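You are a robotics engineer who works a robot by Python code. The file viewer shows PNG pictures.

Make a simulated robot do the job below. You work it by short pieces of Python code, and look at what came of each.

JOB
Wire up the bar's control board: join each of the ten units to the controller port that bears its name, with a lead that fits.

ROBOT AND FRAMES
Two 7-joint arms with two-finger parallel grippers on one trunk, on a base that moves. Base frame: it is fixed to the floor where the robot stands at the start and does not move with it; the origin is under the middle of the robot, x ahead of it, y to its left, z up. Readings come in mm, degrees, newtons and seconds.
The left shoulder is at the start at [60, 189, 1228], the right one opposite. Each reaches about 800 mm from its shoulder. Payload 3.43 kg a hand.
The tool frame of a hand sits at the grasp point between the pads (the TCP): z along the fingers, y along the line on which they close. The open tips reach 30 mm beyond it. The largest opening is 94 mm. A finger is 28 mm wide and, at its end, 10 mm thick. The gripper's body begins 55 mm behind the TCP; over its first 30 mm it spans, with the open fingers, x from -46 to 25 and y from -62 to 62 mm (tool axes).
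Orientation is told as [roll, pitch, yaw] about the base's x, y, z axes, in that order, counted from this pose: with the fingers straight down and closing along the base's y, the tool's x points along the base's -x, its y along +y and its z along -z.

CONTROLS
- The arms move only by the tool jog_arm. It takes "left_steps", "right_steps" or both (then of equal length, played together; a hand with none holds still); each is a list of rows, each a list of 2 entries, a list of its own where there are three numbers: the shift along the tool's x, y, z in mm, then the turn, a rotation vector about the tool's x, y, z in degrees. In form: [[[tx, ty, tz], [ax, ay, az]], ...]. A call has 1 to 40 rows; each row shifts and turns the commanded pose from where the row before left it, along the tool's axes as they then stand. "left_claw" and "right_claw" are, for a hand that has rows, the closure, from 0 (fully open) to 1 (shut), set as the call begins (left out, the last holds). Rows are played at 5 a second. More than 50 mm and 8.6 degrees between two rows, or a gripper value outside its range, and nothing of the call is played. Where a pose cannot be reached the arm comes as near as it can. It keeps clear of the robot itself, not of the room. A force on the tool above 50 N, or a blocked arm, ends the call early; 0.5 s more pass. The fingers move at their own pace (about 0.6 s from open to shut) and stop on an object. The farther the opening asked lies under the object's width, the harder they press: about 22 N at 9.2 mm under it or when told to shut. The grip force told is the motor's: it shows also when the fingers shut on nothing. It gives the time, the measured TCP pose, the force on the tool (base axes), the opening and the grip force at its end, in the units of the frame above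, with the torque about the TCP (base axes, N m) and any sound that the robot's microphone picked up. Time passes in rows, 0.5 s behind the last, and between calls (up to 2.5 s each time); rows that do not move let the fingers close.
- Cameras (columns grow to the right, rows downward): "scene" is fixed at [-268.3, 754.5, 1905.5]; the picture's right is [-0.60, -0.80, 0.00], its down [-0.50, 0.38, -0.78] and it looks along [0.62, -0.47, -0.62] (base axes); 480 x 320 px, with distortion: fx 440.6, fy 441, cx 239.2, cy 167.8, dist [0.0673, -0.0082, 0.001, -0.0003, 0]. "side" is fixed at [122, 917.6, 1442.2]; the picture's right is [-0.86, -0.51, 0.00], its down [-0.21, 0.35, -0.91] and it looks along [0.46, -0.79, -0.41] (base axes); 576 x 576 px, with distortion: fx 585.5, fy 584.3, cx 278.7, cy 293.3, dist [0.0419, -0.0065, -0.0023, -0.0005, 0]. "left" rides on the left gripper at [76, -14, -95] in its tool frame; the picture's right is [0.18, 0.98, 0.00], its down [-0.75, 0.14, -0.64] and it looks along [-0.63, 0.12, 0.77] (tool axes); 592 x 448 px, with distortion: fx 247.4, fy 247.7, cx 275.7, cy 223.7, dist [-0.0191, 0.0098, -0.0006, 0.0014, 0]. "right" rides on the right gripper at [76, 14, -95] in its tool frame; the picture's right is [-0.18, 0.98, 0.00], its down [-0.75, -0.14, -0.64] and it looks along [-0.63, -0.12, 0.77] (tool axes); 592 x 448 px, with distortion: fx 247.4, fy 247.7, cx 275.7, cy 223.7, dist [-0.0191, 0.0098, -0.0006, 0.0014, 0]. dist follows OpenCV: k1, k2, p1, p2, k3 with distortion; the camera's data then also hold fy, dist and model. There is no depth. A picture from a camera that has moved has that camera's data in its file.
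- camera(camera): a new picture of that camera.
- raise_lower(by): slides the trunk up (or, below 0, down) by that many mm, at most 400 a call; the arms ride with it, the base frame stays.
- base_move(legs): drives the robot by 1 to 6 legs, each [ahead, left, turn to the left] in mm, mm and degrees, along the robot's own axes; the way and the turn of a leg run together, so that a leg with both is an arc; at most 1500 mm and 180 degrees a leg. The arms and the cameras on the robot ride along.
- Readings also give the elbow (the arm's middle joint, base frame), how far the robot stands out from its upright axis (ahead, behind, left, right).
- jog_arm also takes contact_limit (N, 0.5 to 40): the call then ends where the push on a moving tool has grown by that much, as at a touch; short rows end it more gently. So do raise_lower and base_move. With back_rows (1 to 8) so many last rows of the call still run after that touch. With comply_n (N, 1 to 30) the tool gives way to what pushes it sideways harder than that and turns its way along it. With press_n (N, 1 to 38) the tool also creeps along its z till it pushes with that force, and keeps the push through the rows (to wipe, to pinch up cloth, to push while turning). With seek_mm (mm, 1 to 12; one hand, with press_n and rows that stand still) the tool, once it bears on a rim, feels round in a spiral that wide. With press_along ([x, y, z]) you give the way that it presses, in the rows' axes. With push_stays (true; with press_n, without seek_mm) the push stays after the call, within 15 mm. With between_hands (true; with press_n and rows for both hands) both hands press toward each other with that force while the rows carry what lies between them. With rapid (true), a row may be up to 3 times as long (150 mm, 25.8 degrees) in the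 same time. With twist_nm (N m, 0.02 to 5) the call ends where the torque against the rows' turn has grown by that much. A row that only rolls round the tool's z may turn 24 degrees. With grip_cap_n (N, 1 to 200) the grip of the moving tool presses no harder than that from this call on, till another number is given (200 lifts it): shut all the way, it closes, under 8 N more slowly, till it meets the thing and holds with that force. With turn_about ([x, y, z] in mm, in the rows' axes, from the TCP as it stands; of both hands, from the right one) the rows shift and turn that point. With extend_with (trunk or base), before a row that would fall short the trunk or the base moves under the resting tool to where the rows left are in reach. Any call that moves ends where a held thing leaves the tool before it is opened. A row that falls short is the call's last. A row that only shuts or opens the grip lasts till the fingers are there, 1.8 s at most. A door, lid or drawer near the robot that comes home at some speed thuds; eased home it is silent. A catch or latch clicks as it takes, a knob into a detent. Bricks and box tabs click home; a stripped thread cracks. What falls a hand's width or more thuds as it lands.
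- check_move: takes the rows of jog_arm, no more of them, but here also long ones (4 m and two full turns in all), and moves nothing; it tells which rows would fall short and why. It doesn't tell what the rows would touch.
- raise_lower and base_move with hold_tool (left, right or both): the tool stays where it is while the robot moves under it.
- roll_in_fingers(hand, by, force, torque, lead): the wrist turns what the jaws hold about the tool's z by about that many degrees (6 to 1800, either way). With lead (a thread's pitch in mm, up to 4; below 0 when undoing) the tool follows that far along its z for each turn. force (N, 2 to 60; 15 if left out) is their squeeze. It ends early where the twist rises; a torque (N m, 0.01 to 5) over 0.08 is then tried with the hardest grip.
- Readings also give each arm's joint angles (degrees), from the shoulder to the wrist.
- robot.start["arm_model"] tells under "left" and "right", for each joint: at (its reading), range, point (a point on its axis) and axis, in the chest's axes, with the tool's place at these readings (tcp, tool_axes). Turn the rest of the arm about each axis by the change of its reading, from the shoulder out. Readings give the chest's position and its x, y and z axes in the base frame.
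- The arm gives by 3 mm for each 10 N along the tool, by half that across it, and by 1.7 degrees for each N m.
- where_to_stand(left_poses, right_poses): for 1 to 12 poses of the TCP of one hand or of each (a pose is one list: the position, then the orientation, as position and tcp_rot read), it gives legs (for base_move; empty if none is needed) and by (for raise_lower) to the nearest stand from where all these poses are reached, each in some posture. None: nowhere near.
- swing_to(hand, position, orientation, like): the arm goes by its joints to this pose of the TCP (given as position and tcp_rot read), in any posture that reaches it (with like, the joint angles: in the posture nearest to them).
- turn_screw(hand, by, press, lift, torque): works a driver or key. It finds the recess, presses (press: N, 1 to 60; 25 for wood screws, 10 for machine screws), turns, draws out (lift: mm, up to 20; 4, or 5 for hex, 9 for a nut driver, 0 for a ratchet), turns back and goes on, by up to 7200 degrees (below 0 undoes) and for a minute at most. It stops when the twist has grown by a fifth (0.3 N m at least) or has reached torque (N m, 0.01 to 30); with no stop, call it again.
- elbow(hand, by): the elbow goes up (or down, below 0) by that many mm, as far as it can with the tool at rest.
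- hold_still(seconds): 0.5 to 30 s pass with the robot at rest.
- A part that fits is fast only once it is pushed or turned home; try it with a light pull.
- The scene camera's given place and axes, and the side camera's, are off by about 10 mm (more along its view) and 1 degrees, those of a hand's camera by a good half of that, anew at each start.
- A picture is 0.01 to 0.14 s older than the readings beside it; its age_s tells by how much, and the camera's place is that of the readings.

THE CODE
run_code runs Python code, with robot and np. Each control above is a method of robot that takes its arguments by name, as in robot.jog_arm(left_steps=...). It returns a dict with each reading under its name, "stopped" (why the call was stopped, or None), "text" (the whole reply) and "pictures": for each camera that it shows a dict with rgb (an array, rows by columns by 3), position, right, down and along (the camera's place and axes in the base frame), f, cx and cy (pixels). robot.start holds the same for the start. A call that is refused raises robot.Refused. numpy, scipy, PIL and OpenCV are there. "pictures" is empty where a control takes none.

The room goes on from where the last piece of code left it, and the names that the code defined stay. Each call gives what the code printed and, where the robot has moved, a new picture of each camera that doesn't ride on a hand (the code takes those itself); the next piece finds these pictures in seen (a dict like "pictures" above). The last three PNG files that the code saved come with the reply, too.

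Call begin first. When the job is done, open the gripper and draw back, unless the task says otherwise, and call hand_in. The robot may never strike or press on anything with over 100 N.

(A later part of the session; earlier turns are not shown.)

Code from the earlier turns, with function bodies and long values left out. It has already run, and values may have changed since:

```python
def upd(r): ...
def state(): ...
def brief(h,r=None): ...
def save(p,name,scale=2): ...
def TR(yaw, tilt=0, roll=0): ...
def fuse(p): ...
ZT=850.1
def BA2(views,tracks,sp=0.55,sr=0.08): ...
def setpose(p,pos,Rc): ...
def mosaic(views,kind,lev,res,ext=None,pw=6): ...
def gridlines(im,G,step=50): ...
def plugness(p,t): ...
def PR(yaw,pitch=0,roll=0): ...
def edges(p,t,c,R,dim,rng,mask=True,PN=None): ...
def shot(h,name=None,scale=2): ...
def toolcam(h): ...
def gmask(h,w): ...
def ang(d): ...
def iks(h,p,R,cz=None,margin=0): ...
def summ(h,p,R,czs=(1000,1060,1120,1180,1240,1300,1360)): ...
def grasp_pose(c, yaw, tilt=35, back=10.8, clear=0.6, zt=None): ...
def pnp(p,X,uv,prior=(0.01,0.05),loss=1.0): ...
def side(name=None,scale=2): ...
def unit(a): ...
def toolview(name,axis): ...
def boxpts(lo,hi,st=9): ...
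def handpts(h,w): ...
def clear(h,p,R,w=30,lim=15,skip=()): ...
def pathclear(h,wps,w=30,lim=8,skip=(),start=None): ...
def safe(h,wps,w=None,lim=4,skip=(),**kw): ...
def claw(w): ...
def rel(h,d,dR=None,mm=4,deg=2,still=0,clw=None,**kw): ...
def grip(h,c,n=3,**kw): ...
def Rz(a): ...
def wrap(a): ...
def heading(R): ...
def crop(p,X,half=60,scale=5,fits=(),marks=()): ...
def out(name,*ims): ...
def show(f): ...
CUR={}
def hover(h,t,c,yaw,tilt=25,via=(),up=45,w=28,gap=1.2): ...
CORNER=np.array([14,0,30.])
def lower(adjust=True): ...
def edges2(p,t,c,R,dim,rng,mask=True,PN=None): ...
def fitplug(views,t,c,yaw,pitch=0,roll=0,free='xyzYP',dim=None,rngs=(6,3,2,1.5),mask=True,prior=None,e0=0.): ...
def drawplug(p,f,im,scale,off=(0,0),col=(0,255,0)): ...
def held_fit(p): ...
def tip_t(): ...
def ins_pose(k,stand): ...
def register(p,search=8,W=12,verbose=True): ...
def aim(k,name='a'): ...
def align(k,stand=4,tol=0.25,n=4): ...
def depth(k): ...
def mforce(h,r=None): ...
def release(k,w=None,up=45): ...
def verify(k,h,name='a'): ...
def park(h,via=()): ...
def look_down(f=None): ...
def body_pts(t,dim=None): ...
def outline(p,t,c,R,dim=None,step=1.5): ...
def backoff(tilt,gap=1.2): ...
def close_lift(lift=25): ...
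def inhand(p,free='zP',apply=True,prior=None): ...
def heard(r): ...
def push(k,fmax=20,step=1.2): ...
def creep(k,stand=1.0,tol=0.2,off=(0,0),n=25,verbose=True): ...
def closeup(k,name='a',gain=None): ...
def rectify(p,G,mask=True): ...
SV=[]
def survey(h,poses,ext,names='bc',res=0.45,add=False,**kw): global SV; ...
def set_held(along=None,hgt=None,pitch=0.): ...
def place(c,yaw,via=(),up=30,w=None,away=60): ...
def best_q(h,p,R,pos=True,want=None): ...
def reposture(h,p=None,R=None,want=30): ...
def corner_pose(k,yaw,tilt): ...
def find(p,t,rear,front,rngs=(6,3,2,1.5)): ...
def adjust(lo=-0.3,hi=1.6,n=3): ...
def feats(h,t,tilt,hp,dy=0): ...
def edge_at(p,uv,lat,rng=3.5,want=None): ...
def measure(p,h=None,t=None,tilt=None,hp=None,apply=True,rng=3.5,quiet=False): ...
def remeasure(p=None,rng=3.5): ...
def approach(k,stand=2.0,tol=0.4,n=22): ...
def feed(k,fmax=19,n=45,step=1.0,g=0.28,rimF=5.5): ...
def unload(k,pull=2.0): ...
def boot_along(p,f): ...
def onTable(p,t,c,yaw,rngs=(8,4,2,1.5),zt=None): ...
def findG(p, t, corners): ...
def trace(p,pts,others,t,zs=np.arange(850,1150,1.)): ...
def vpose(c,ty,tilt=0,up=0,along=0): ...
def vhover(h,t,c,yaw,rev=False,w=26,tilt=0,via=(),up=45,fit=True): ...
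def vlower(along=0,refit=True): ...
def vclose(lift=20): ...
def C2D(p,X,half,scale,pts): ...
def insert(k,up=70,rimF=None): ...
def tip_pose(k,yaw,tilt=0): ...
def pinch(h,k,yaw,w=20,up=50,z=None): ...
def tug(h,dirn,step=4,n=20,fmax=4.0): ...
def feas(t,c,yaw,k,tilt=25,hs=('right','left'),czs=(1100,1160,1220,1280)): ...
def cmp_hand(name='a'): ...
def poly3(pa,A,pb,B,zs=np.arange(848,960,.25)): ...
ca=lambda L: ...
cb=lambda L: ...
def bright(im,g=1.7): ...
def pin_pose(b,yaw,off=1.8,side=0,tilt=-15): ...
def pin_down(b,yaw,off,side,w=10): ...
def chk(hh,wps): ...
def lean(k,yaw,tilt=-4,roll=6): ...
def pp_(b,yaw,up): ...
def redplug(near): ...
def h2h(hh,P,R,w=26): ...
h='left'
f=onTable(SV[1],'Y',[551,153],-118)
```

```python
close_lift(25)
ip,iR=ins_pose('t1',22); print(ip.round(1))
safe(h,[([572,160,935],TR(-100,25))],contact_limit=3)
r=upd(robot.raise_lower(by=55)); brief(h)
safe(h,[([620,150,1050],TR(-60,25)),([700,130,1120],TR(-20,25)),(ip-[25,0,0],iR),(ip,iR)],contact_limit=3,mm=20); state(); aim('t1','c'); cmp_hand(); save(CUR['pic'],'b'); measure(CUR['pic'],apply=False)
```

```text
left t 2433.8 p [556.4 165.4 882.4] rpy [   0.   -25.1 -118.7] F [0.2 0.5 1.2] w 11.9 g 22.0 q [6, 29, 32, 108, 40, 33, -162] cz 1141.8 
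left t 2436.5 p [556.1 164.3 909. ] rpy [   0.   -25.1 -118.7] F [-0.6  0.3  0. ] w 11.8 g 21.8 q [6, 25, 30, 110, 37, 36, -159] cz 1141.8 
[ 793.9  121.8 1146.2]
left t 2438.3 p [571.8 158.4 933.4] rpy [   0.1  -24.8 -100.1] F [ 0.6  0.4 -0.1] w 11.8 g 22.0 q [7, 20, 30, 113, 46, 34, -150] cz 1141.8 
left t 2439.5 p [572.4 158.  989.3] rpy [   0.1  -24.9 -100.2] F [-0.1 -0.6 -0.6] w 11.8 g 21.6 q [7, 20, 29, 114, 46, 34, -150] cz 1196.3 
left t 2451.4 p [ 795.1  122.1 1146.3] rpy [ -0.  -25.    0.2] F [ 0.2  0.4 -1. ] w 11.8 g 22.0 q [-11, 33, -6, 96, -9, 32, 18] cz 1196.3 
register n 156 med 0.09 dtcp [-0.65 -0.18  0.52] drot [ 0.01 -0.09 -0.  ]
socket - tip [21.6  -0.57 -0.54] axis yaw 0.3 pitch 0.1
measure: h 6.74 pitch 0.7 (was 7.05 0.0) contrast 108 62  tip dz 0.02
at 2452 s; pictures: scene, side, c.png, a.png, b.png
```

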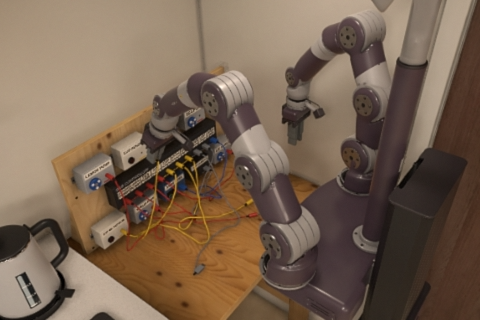

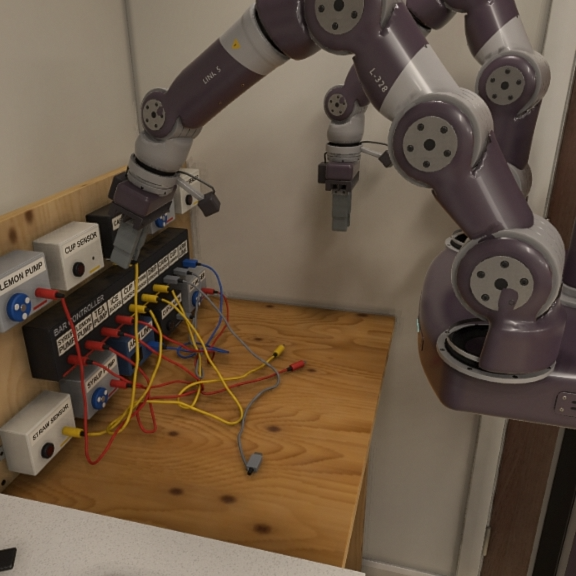

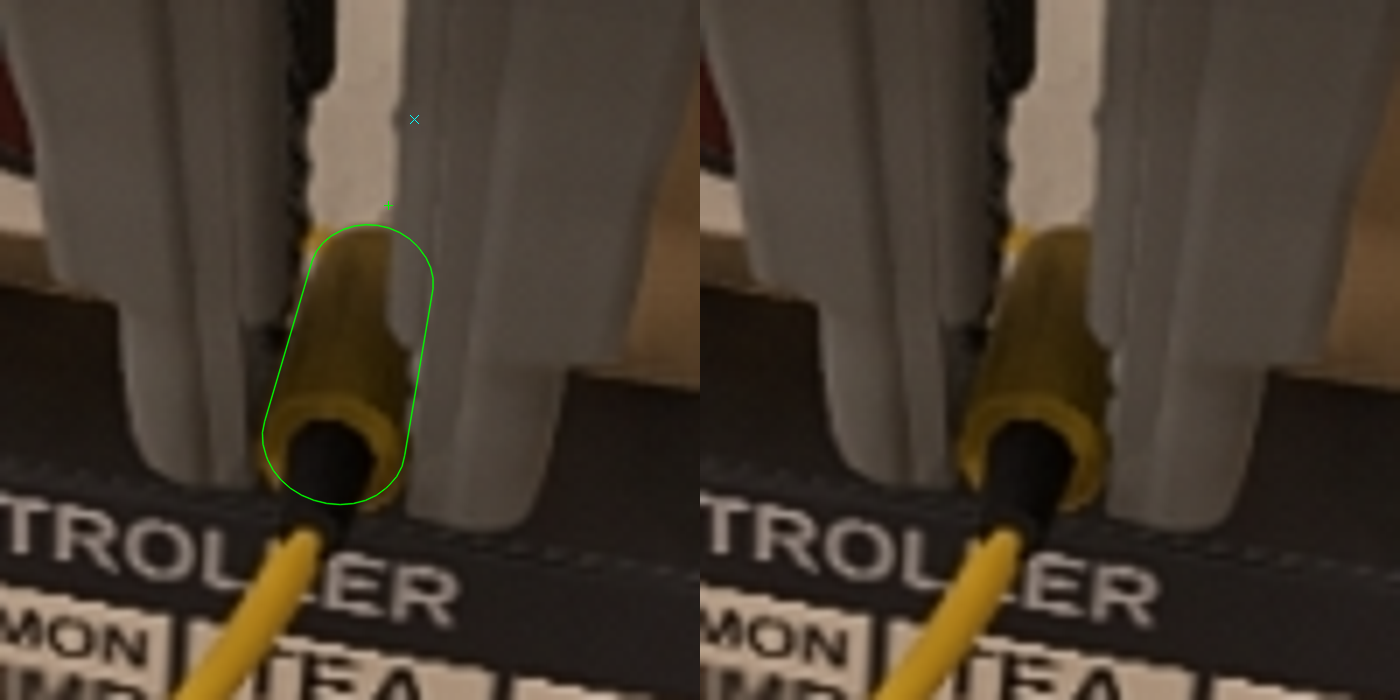

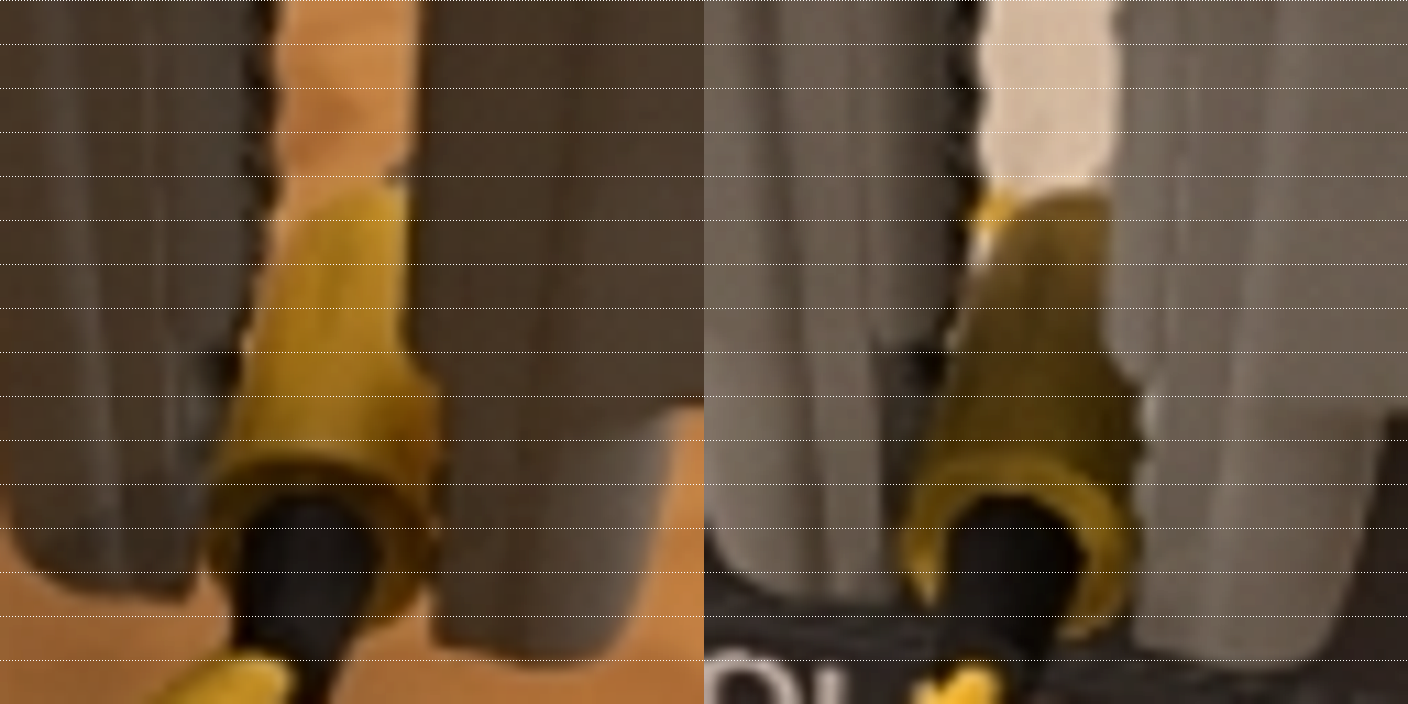

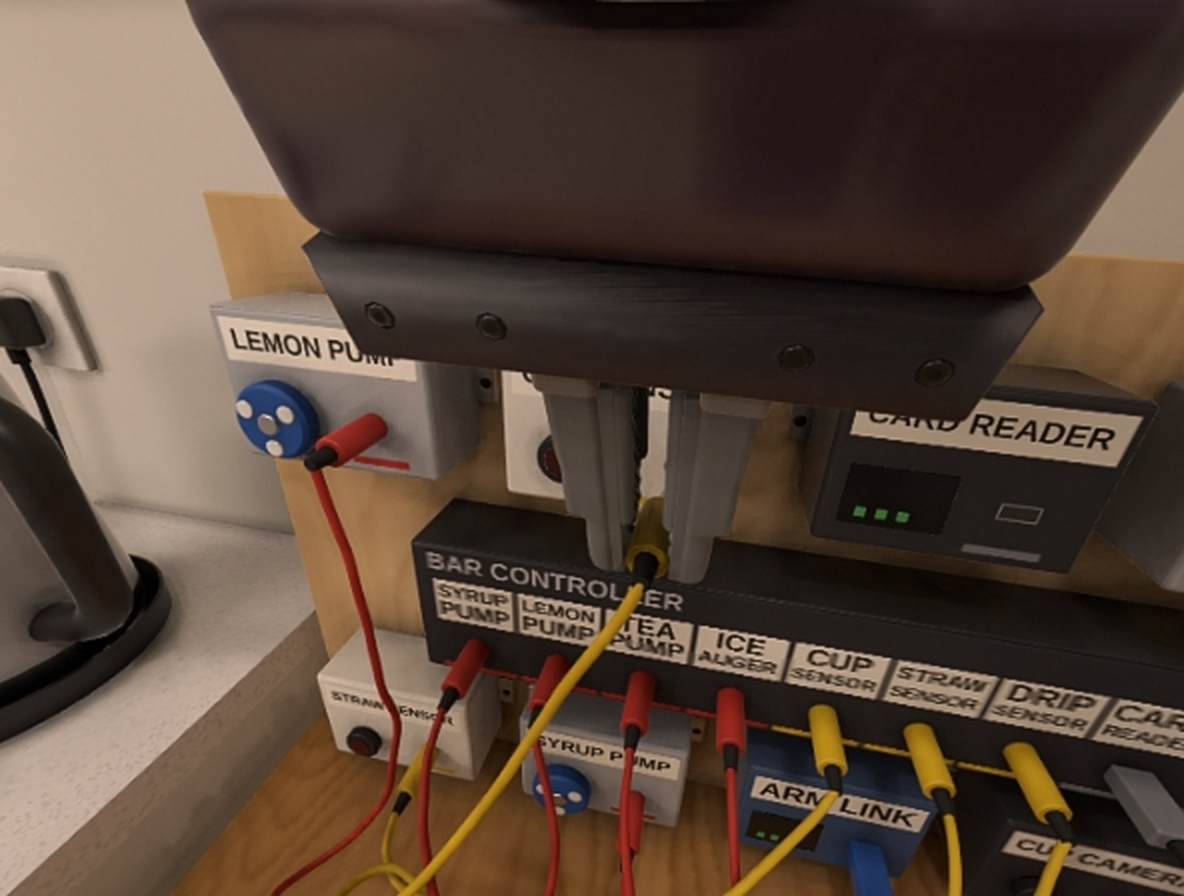

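```python
print(insert('t1',up=50))
```

```text
approach [[21.6, -0.6, -0.5], [9.9, -1.3, 0.1], [6.9, -0.4, 1.5], [5.1, -0.1, -0.1], [3.3, 0.5, 0.9], [2.9, 0.1, -0.1], [2.0, 0.7, -0.1], [2.0, -0.3, -0.1]] rot err 0.3
[0,0,0][-2.0,0.3,0.1] [0,0,0][-0.5,0.0,0.1] [0,0,0][0.5,0.5,0.0] [0,0,0][1.6,0.1,-0.0] [0,0,-1][1.6,0.1,0.0] [-2,1,1][2.7,0.3,0.5] [-2,2,0][3.3,0.3,0.5] [-3,0,-1][4.3,0.3,0.5] [-4,-1,1][4.7,0.3,0.5] [-2,-1,-1][7.2,0.3,0.5] [-2,-1,2][7.2,0.3,0.5] [-3,0,1][7.3,0.3,0.5] [-5,1,1][7.8,0.3,0.5] [-6,0,1][8.3,0.3,0.5] [-7,-1,-1][8.8,0.3,0.5] [-9,-1,-1][9.0,0.3,0.5] [-9,0,-1][9.4,0.3,0.5] [-11,0,-1][10.0,0.2,0.5] [-12,1,0][10.3,0.2,0.5] [-9,0,0][13.3,0.2,0.5]SNAP [-9,0,0][14.1,0.2,0.5] [-10,0,0][14.2,0.2,0.5] [-11,-1,0][14.2,0.2,0.4] [-13,0,0][14.2,0.2,0.4]
['heard: snap']
snap
left t 2479.6 p [ 830.6  121.6 1147.1] rpy [  0.2 -24.3   0.3] F [-11.9   0.5   0.2] w 11.8 g 22.1 q [-10, 41, -8, 85, -7, 38, 15] cz 1197.4 
pull test [ 3.6  2.6 -0.7] depth [14.19  0.19  0.55] was [14.23  0.19  0.43] []
left t 2486.8 p [ 830.3  121.2 1147.3] rpy [ -0.3 -24.8   0.5] F [-0.2  0.1 -0.1] w 21.8 g 0.0 q [-10, 40, -8, 86, -7, 37, 15] cz 1195.4 
left t 2490.8 p [ 792.1  120.4 1196.3] rpy [ -0.3 -24.8   0.5] F [ 0.6 -0.6  0. ] w 21.8 g 0.0 q [-11, 31, -8, 93, -7, 40, 16] cz 1195.4 
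register n 148 med 0.10 dtcp [-0.28  0.35  0.3 ] drot [-0.01 -0.01 -0.06]
seat gap 1.9
True
at 2491 s; pictures: scene, side, c.png, a.png, b.png
```

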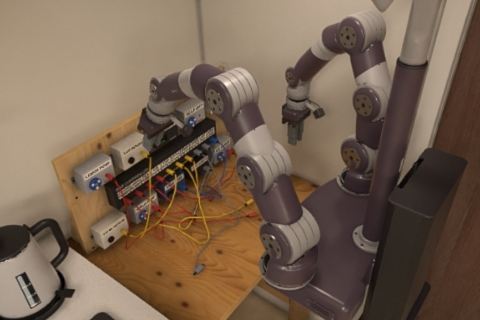

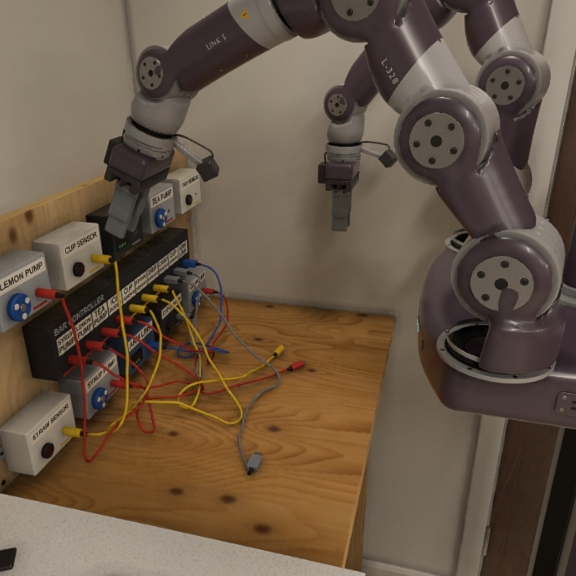

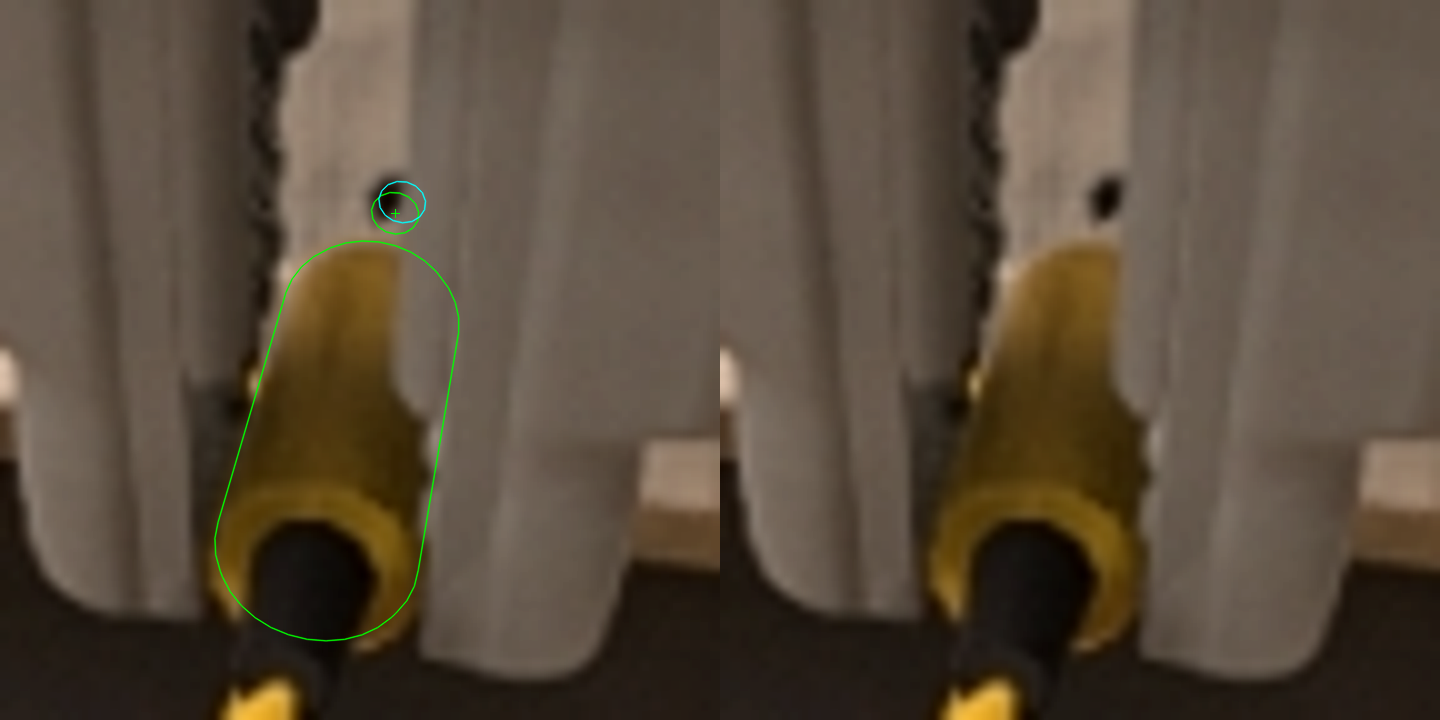

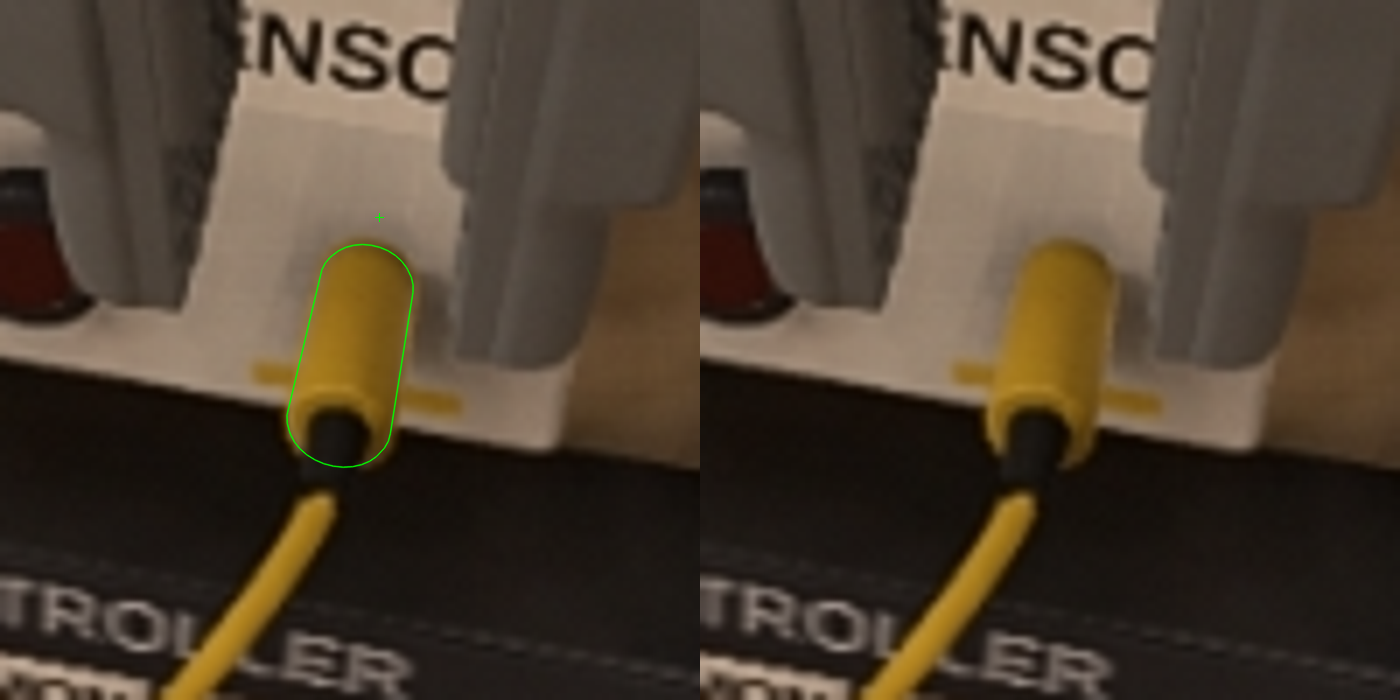

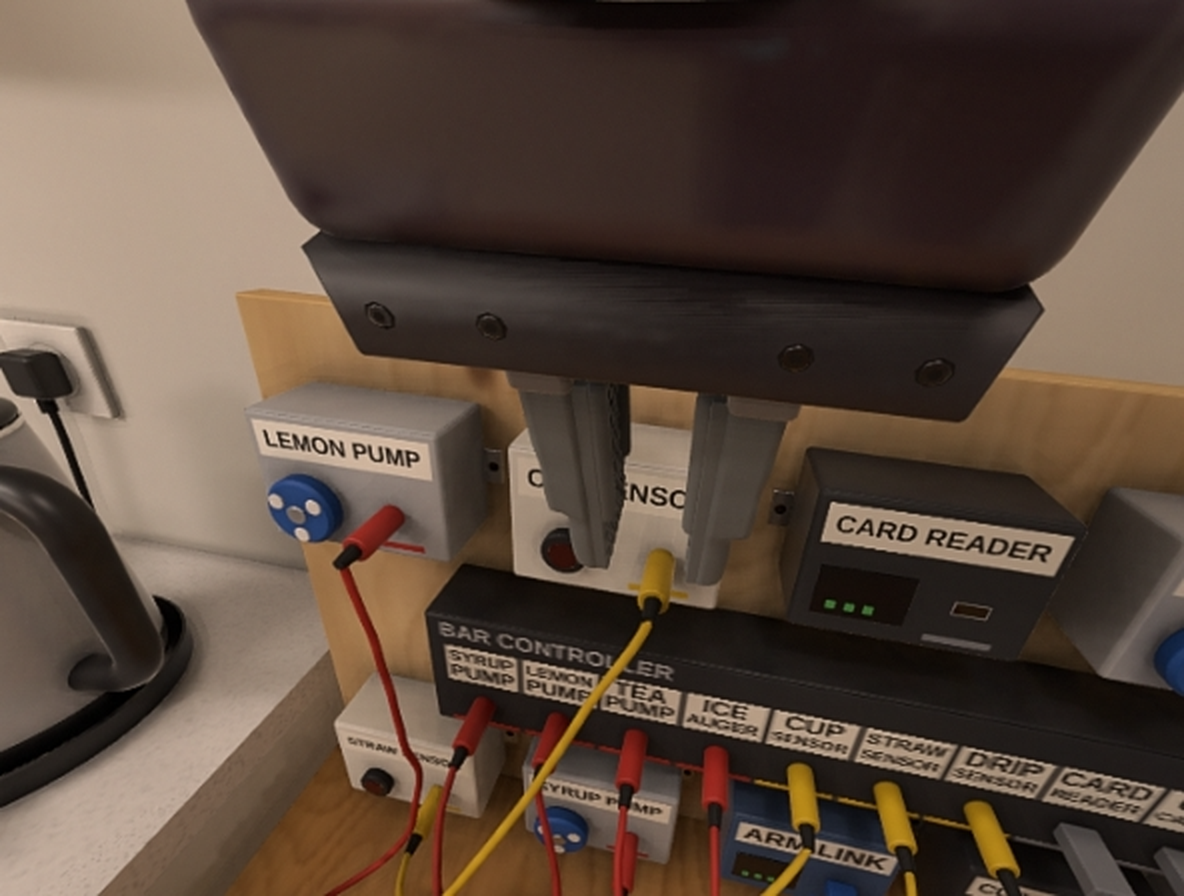

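```python
safe(h,[([690,130,1190],TR(0,15)),([590,170,1100],TR(0,0))],contact_limit=3,mm=25,quiet=True)
r=upd(robot.raise_lower(by=-55)); brief(h)
survey(h,[([600,190,960],TR(0,-10)),([590,150,950],TR(-90,-10))],(520,680,100,280),names='cb',res=0.16)
```

```text
left t 2502.8 p [ 589.4  171.8 1045.6] rpy [ 0.2 -0.4 -0.5] F [ 0.3  1.  -0.5] w 21.8 g 0.0 q [-6, 14, 2, 125, 0, 38, 6] cz 1141.8 
[955, 956]
left t 2509.4 p [588.1 150.  952.4] rpy [ -0.2  10.5 -89.7] F [-0.5  0.4  0.8] w 93.7 g 0.0 q [-16, 26, 11, 122, -23, 26, -52] cz 1142.8 
at 2509 s; pictures: scene, side, c.png, b.png, a.png
```

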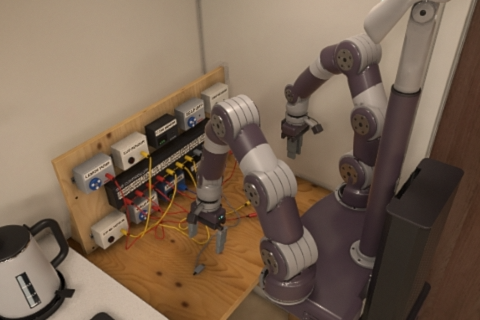

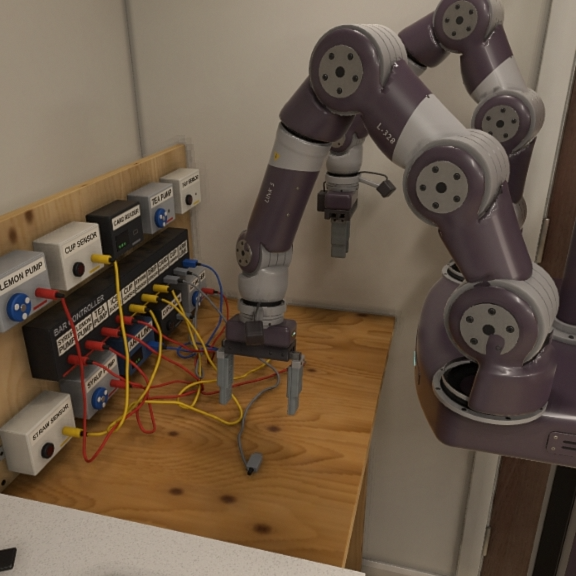

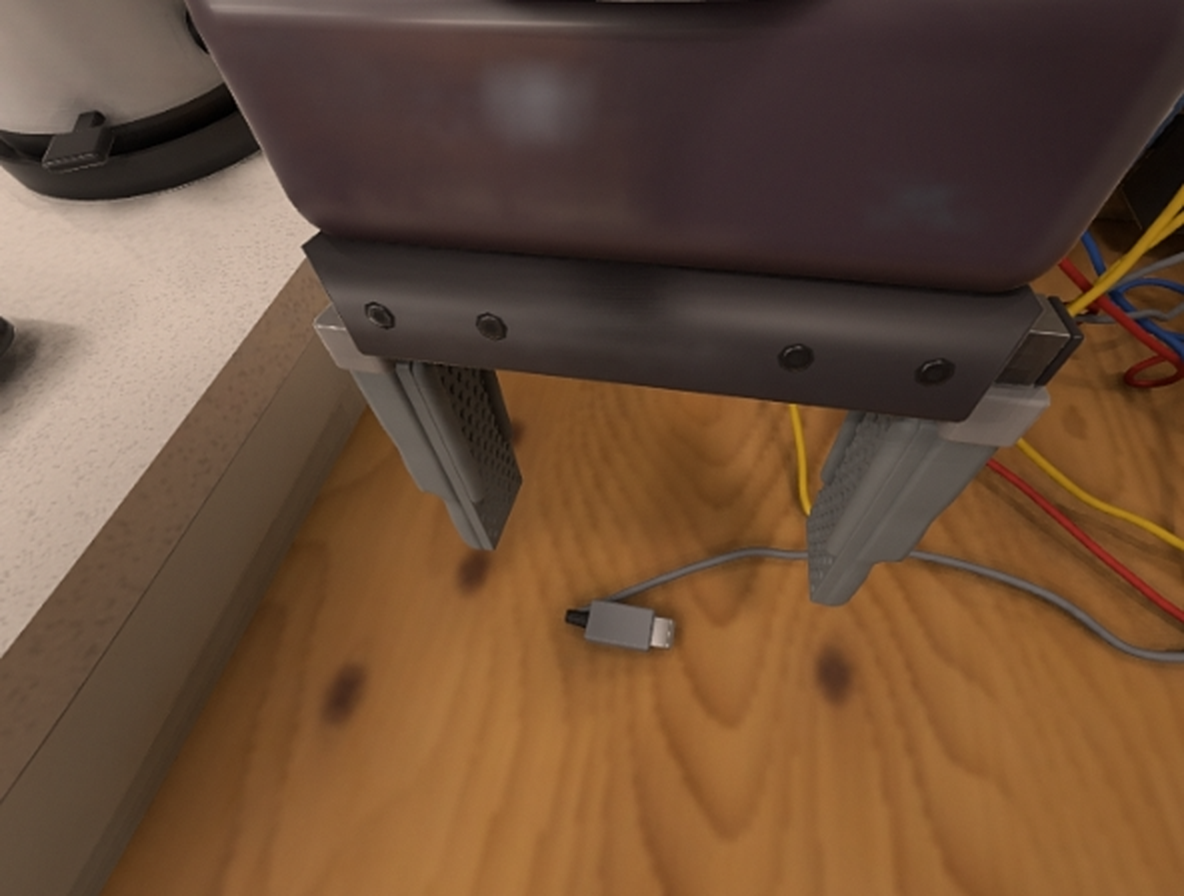

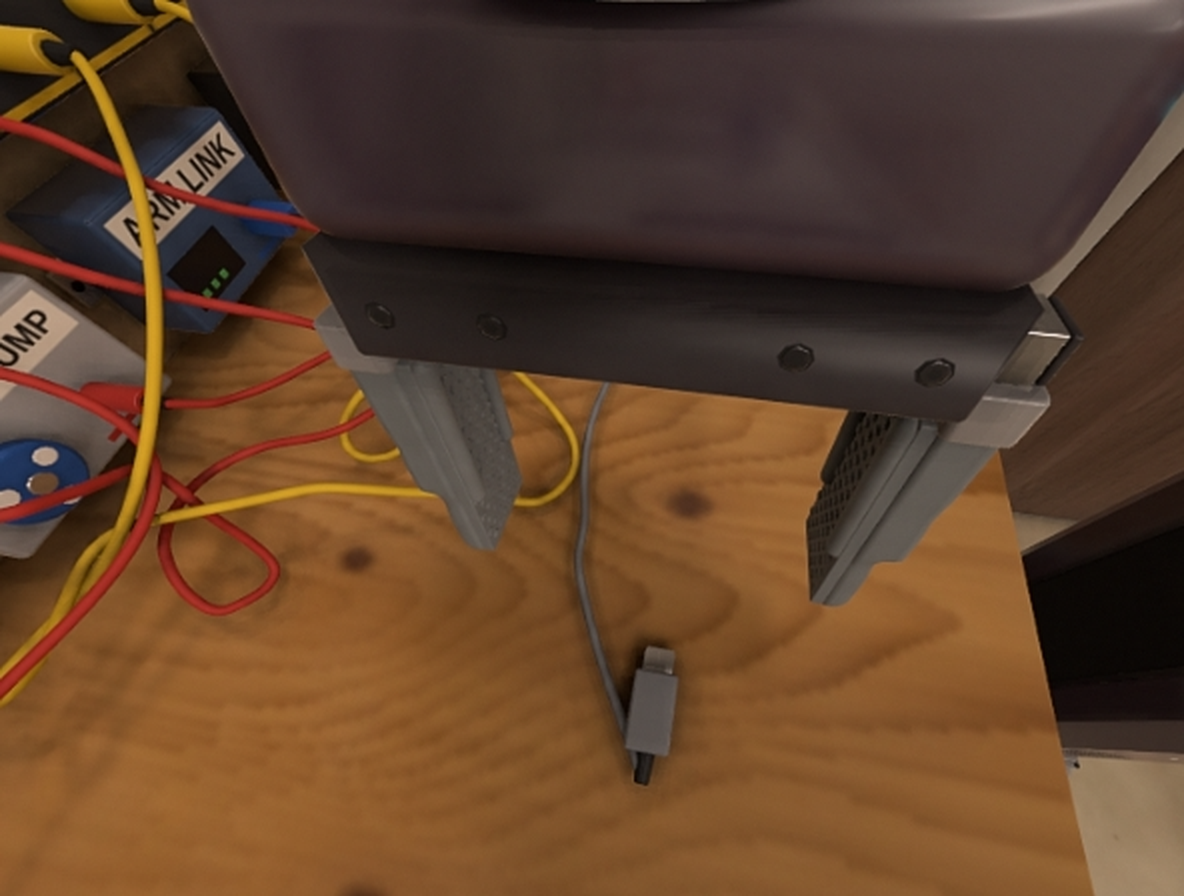

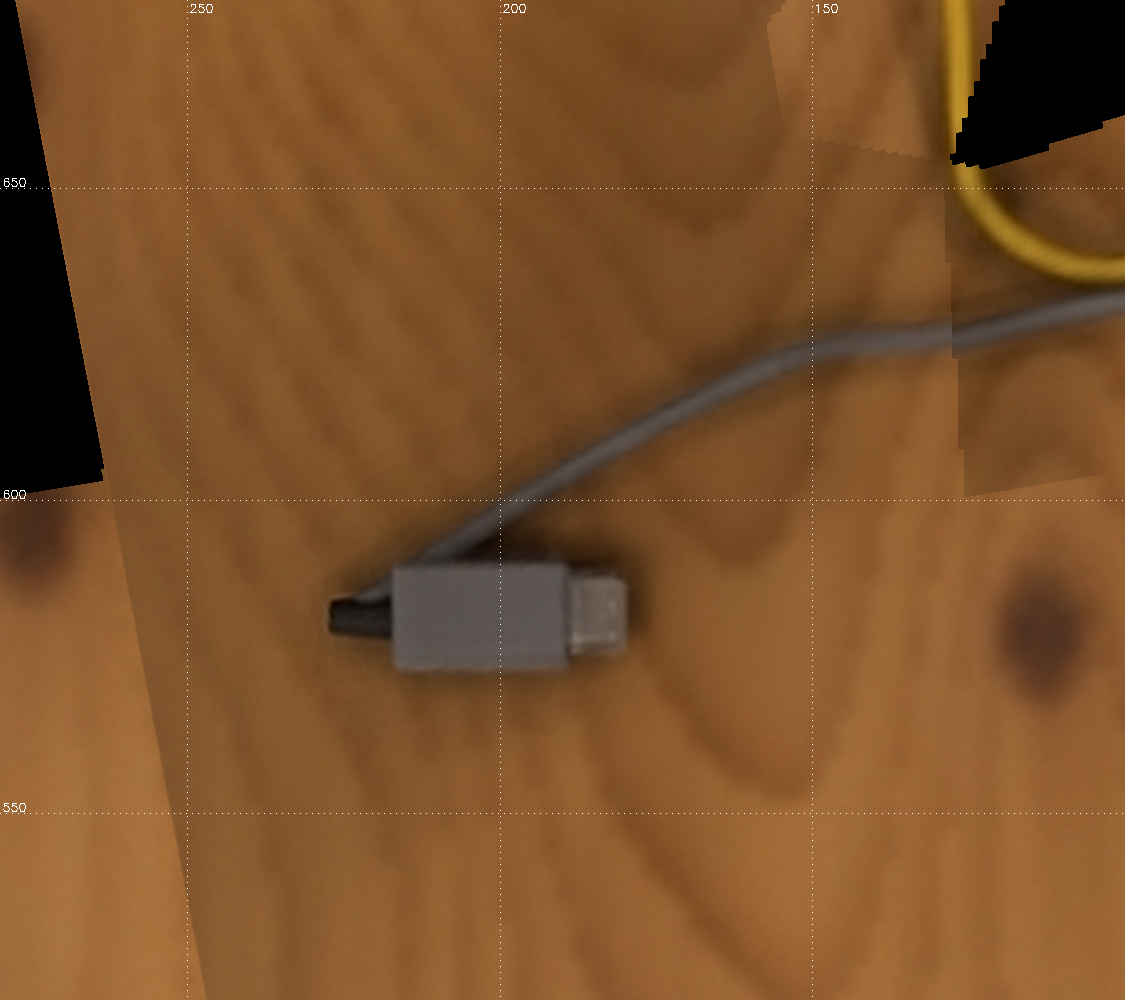

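```python
f=findG(SV[0],'G',[(592,601),(586,638),(648,646),(653,609)]) ; f=onTable(SV[1],'G',[581.5,203],-90); print(show(f))
c=f['c']; y=f['yaw']; a=Rz(y)[:,0]; att=c-24*a
for hd in (y,y-60,y-120,y-180,y-215):
    aa=Rz(hd)[:,0]; P=att+53.3*aa; P[2]=ZT+31+8; print(round(hd),P.round(0),summ(h,P,TR(hd+180,0),(1140,)),clear(h,P,TR(hd+180,0),20)[:3])
for hd in (30,50,70,90):
    feas('G',att+24*Rz(hd)[:,0],hd,'t2',hs=('left',),czs=(1140,1200))
```

```text
guess [582.7 203.  859.8] -87.5 26.389181064620065 c [583.3 203.4 855.1] yaw -90.0 pitch 0.0 rms 0.50 n [(955, 0.72)]
c [581.1 203.3 855.1] yaw -89.3 pitch 0.0 rms 0.38 n [(956, 0.71)]
-89 [581. 174. 889.]  | 1140: q6 7..34 q5 0 q7 96 [(9.1, 'finger', 'table')]
-149 [535. 200. 889.]  | 1140: q6 0..22 q5 0 q7 31 [(9.1, 'finger', 'table')]
-209 [534. 253. 889.]  | 1140: q6 1..23 q5 0 q7 -40 [(9.1, 'finger', 'table')]
-269 [580. 281. 889.]  | 1140: q6 8..34 q5 0 q7 -103 [(9.1, 'finger', 'table')]
-304 [611. 271. 889.]  | 1140: q6 13..38 q5 0 q7 -135 [(9.1, 'finger', 'table')]
left grasp  | 1140: q6 13..19 q5 -121 q7 153 | 1200: q6 17..41 q5 -156 q7 -165 []
left t2  | 1140: - | 1200: q6 46..51 q5 -13 q7 31 [(1.4, 'finger', 'ut2')]
left grasp  | 1140: q6 20..22 q5 -91 q7 146 | 1200: q6 20..34 q5 -109 q7 146 []
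left t2  | 1140: - | 1200: q6 46..51 q5 -13 q7 31 [(1.4, 'finger', 'ut2')]
left grasp  | 1140: q6 24..32 q5 -66 q7 142 | 1200: q6 24..27 q5 -80 q7 145 []
left t2  | 1140: - | 1200: q6 46..51 q5 -13 q7 31 [(1.4, 'finger', 'ut2')]
left grasp  | 1140: q6 26..41 q5 -50 q7 145 | 1200: q6 26..35 q5 -54 q7 151 []
left t2  | 1140: - | 1200: q6 46..51 q5 -13 q7 31 [(1.4, 'finger', 'ut2')]
at 2509 s; pictures: none, as the robot has not moved
```

```python
for A,hd in (((581,227),-130),((581,227),-140),((600,222),-145),((640,215),35),((650,210),25),((640,215),60),((660,205),10)):
    cc=np.r_[A,855]+24*Rz(hd)[:,0]; gp,gR=grasp_pose(cc,hd,25,backoff(25),0)
    P=np.r_[A,ZT+31]+53.3*Rz(hd)[:,0]
    print(A,hd,'tilt',summ(h,gp,gR,(1080,1110,1140)),'\n     vert',summ(h,P,TR(hd+180,0),(1080,1110,1140)))
print([ (j['range']) for j in robot.start['arm_model']['left']['joints']] if 'joints' in robot.start['arm_model']['left'] else robot.start['arm_model']['left'])
```

```text
(581, 227) -130 tilt  | 1080: q6 44..51 q5 19 q7 -159 | 1110: q6 40..51 q5 20 q7 -160 | 1140: q6 36..51 q5 21 q7 -161 
     vert  | 1080: q6 11..28 q5 0 q7 53 | 1110: q6 5..26 q5 0 q7 53 | 1140: q6 1..25 q5 0 q7 53
(581, 227) -140 tilt  | 1080: q6 47..51 q5 15 q7 -163 | 1110: q6 43..51 q5 16 q7 -164 | 1140: q6 38..51 q5 16 q7 -165 
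     vert  | 1080: q6 10..26 q5 0 q7 42 | 1110: q6 4..25 q5 0 q7 42 | 1140: q6 1..23 q5 0 q7 42
(600, 222) -145 tilt  | 1080: q6 50..51 q5 13 q7 -164 | 1110: q6 46..51 q5 14 q7 -165 | 1140: q6 43..51 q5 14 q7 -166 
     vert  | 1080: q6 13..29 q5 0 q7 37 | 1110: q6 7..28 q5 0 q7 37 | 1140: q6 1..26 q5 0 q7 37
(640, 215) 35 tilt  | 1080: q6 16..21 q5 -74 q7 112 | 1110: q6 16..20 q5 -89 q7 128 | 1140: q6 16..19 q5 -92 q7 130 
     vert  | 1080: q6 31..50 q5 0 q7 -150 | 1110: q6 28..50 q5 0 q7 -150 | 1140: q6 23..49 q5 0 q7 -150
(650, 210) 25 tilt  | 1080: q6 12..17 q5 -81 q7 108 | 1110: q6 12..17 q5 -91 q7 119 | 1140: q6 12..18 q5 -104 q7 132 
     vert  | 1080: q6 34..50 q5 0 q7 -158 | 1110: q6 29..50 q5 0 q7 -158 | 1140: q6 26..50 q5 0 q7 -158
(640, 215) 60 tilt  | 1080: q6 24..39 q5 -50 q7 114 | 1110: q6 23..35 q5 -59 q7 124 | 1140: q6 23..32 q5 -64 q7 130 
     vert  | 1080: q6 29..50 q5 0 q7 -128 | 1110: q6 25..50 q5 0 q7 -128 | 1140: q6 20..46 q5 0 q7 -128
(660, 205) 10 tilt  | 1080: q6 5..12 q5 -79 q7 90 | 1110: q6 5..12 q5 -96 q7 107 | 1140: q6 5..12 q5 -118 q7 129 
     vert  | 1080: - | 1110: - | 1140: -
{'at': [2.17, 37.7, 11.87, 86.36, 0.0, 44.04, -2.17], 'range': [[-129.0, 129.0], [-18.0, 155.0], [-26.0, 95.0], [2.0, 147.0], [-164.0, 164.0], [-115.0, 55.0], [-172.0, 172.0]], 'point': [[58.2, 188.6, -99.5], [58.1, 188.6, 0.5], [154.9, 192.3, 126.3], [298.0, 197.7, 203.1], [383.1, 200.9, 165.1], [511.2, 205.8, 33.2], [511.3, 205.8, -36.8]], 'axis': [[-0.0016, -0.0002, 1.0], [-0.0378, 0.9993, 0.0001], [-0.0378, 0.9993, 0.0001], [-0.0378, 0.9993, 0.0001], [-0.6961, -0.0264, 0.7175], [-0.0378, 0.9993, 0.0001], [-0.002, -0.0002, 1.0]], 'slides': [False, False, False, False, False, False, False], 'tcp': [511.6, 205.8, -171.8], 'tool_axes': [[-1.0, 0.0001, -0.002], [0.0001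, 1.0, 0.0002], [0.002, 0.0002, -1.0]]}
at 2509 s; pictures: none, as the robot has not moved
```

```python
gp,gR=grasp_pose(c,y,5,-15.8,0)
safe(h,[(gp+[0,0,40],gR)],claw=claw(19),mm=20); state(); p=shot(h); f=onTable(p,'G',c,y); print(show(f)); c=f['c']; y=f['yaw']
gp,gR=grasp_pose(c,y,5,-15.8,0); rel(h,gp+[0,0,16]-p['tp'],gR@p['tR'].T,mm=8,deg=3); state(); p=shot(h); f=onTable(p,'G',c,y,rngs=(4,2,1.5)) or f; print(show(f)); c=f['c']
gp,gR=grasp_pose(c,y,5,-15.8,0); d=gp-p['tp']; print(d); rel(h,[d[0],d[1],0])
r=rel(h,[0,0,d[2]+4],mm=3,contact_limit=3)
if not r['stopped']: r=rel(h,[0,0,-8],mm=0.7,contact_limit=2.5)
brief(h); state(); p=shot(h); k=p['tp']+p['tR']@CORNER; print('corner',k.round(1),(Rz(y).T@(k-c)).round(1))
out('a',crop(p,c,55,7,[f]),crop(p,c,55,7))
```

```text
left t 2510.6 p [581.  176.2 921.5] rpy [ -0.1  -5.4 -89.1] F [-0.1  0.   0.1] w 19.6 g 0.0 q [-2, 27, 15, 125, 22, 14, -109] cz 1142.8 
c [581.5 203.2 855.1] yaw -90.1 pitch 0.0 rms 0.51 n [(957, 0.7)]
c [581.4 202.8 855.1] yaw -90.3 pitch 0.0 rms 0.73 n [(958, 0.71)]
[  0.66  -1.31 -15.82]
left t 2517.4 p [579.8 172.5 880.1] rpy [  0.1  -5.1 -90.5] F [-0.1 -1.   0.4] w 19.6 g 0.0 q [-3, 30, 23, 119, 32, 10, -119] cz 1142.8 STOP: stopped in row 8 (left hand): the force on the tool changed by as much as was asked; the commanded pose now lies on the row's line, as far along as the tool got
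corner [580.2 184.8 849.5] [18.1 -1.1 -5.6]
at 2518 s; pictures: scene, side, a.png
```

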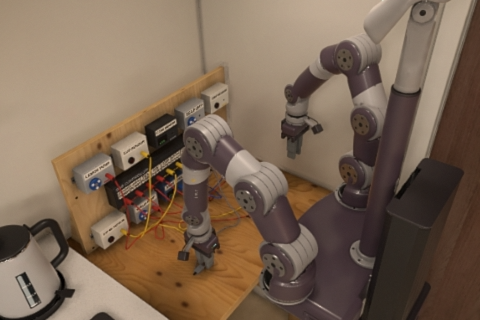

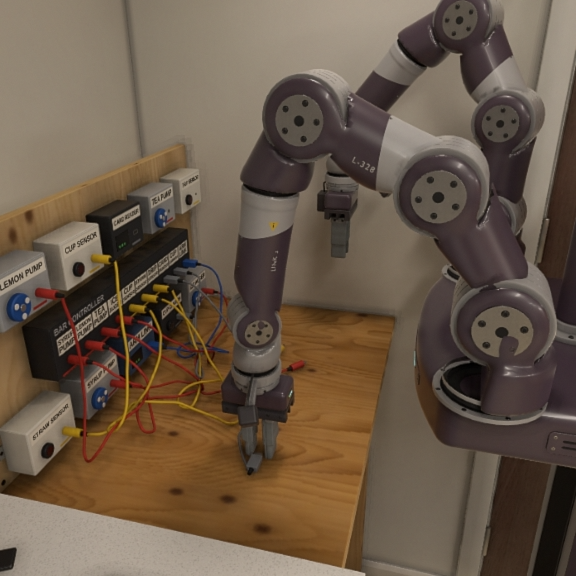

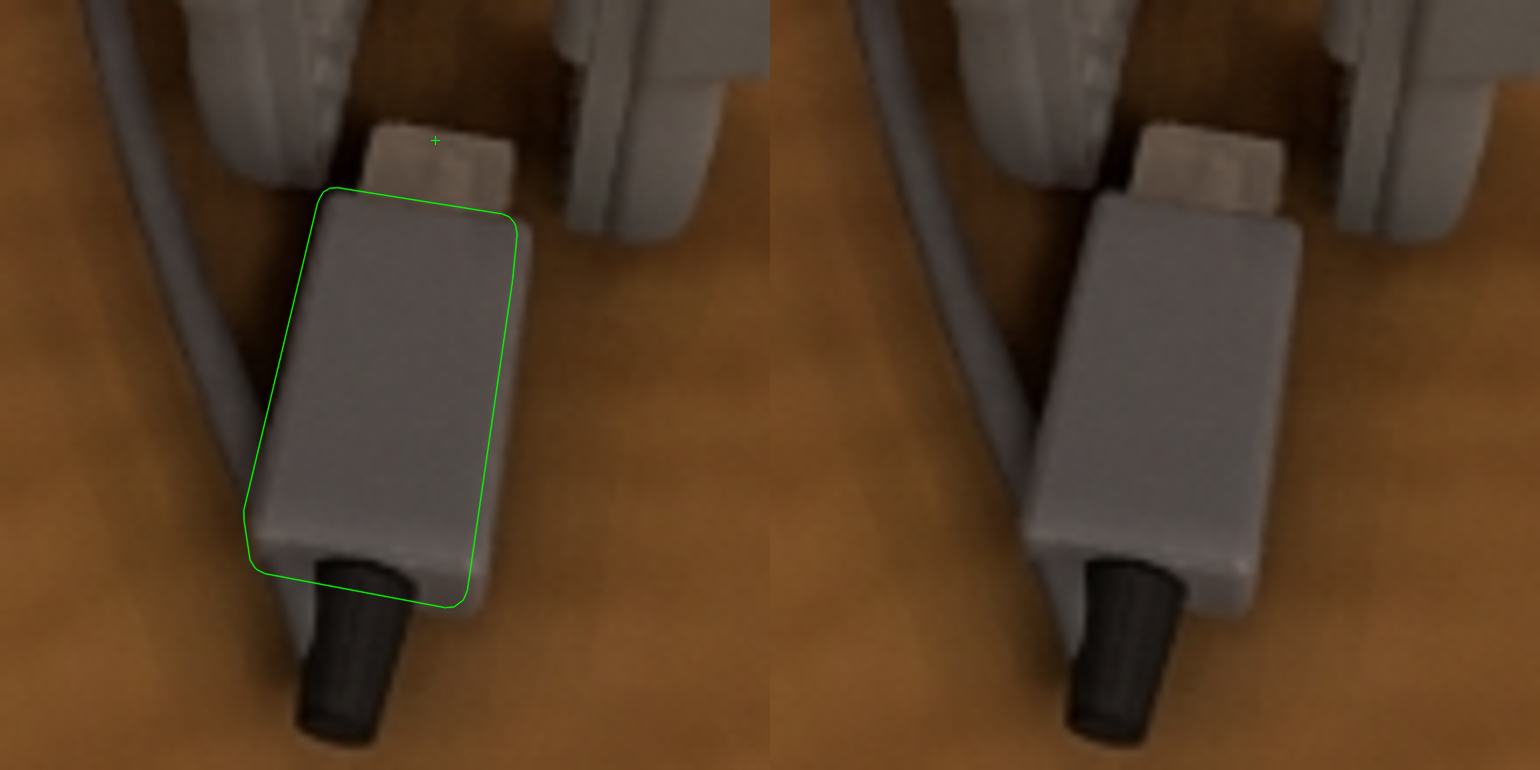

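```python
rel(h,[0,0,2]); rel(h,[0,3,0]); r=rel(h,[0,0,-5],mm=0.7,contact_limit=2.5); rel(h,[0,0,0.6]); state(); p0=shot(h); k=p0['tp']+p0['tR']@CORNER; print('corner',k.round(1),(Rz(y).T@(k-c)).round(1))
grip(h,1.0,6); brief(h); p=shot(h)
out('a',crop(p0,c,55,7),crop(p,c,55,7))
```

```text
corner [580.9 188.3 850.5] [14.5 -0.5 -4.6]
left t 2523.3 p [581.5 177.4 880.9] rpy [  0.   -5.1 -90.5] F [-0.4  0.4  0.3] w 11.1 g 22.4 q [-2, 30, 23, 119, 32, 10, -120] cz 1142.8
at 2523 s; pictures: scene, side, a.png
```

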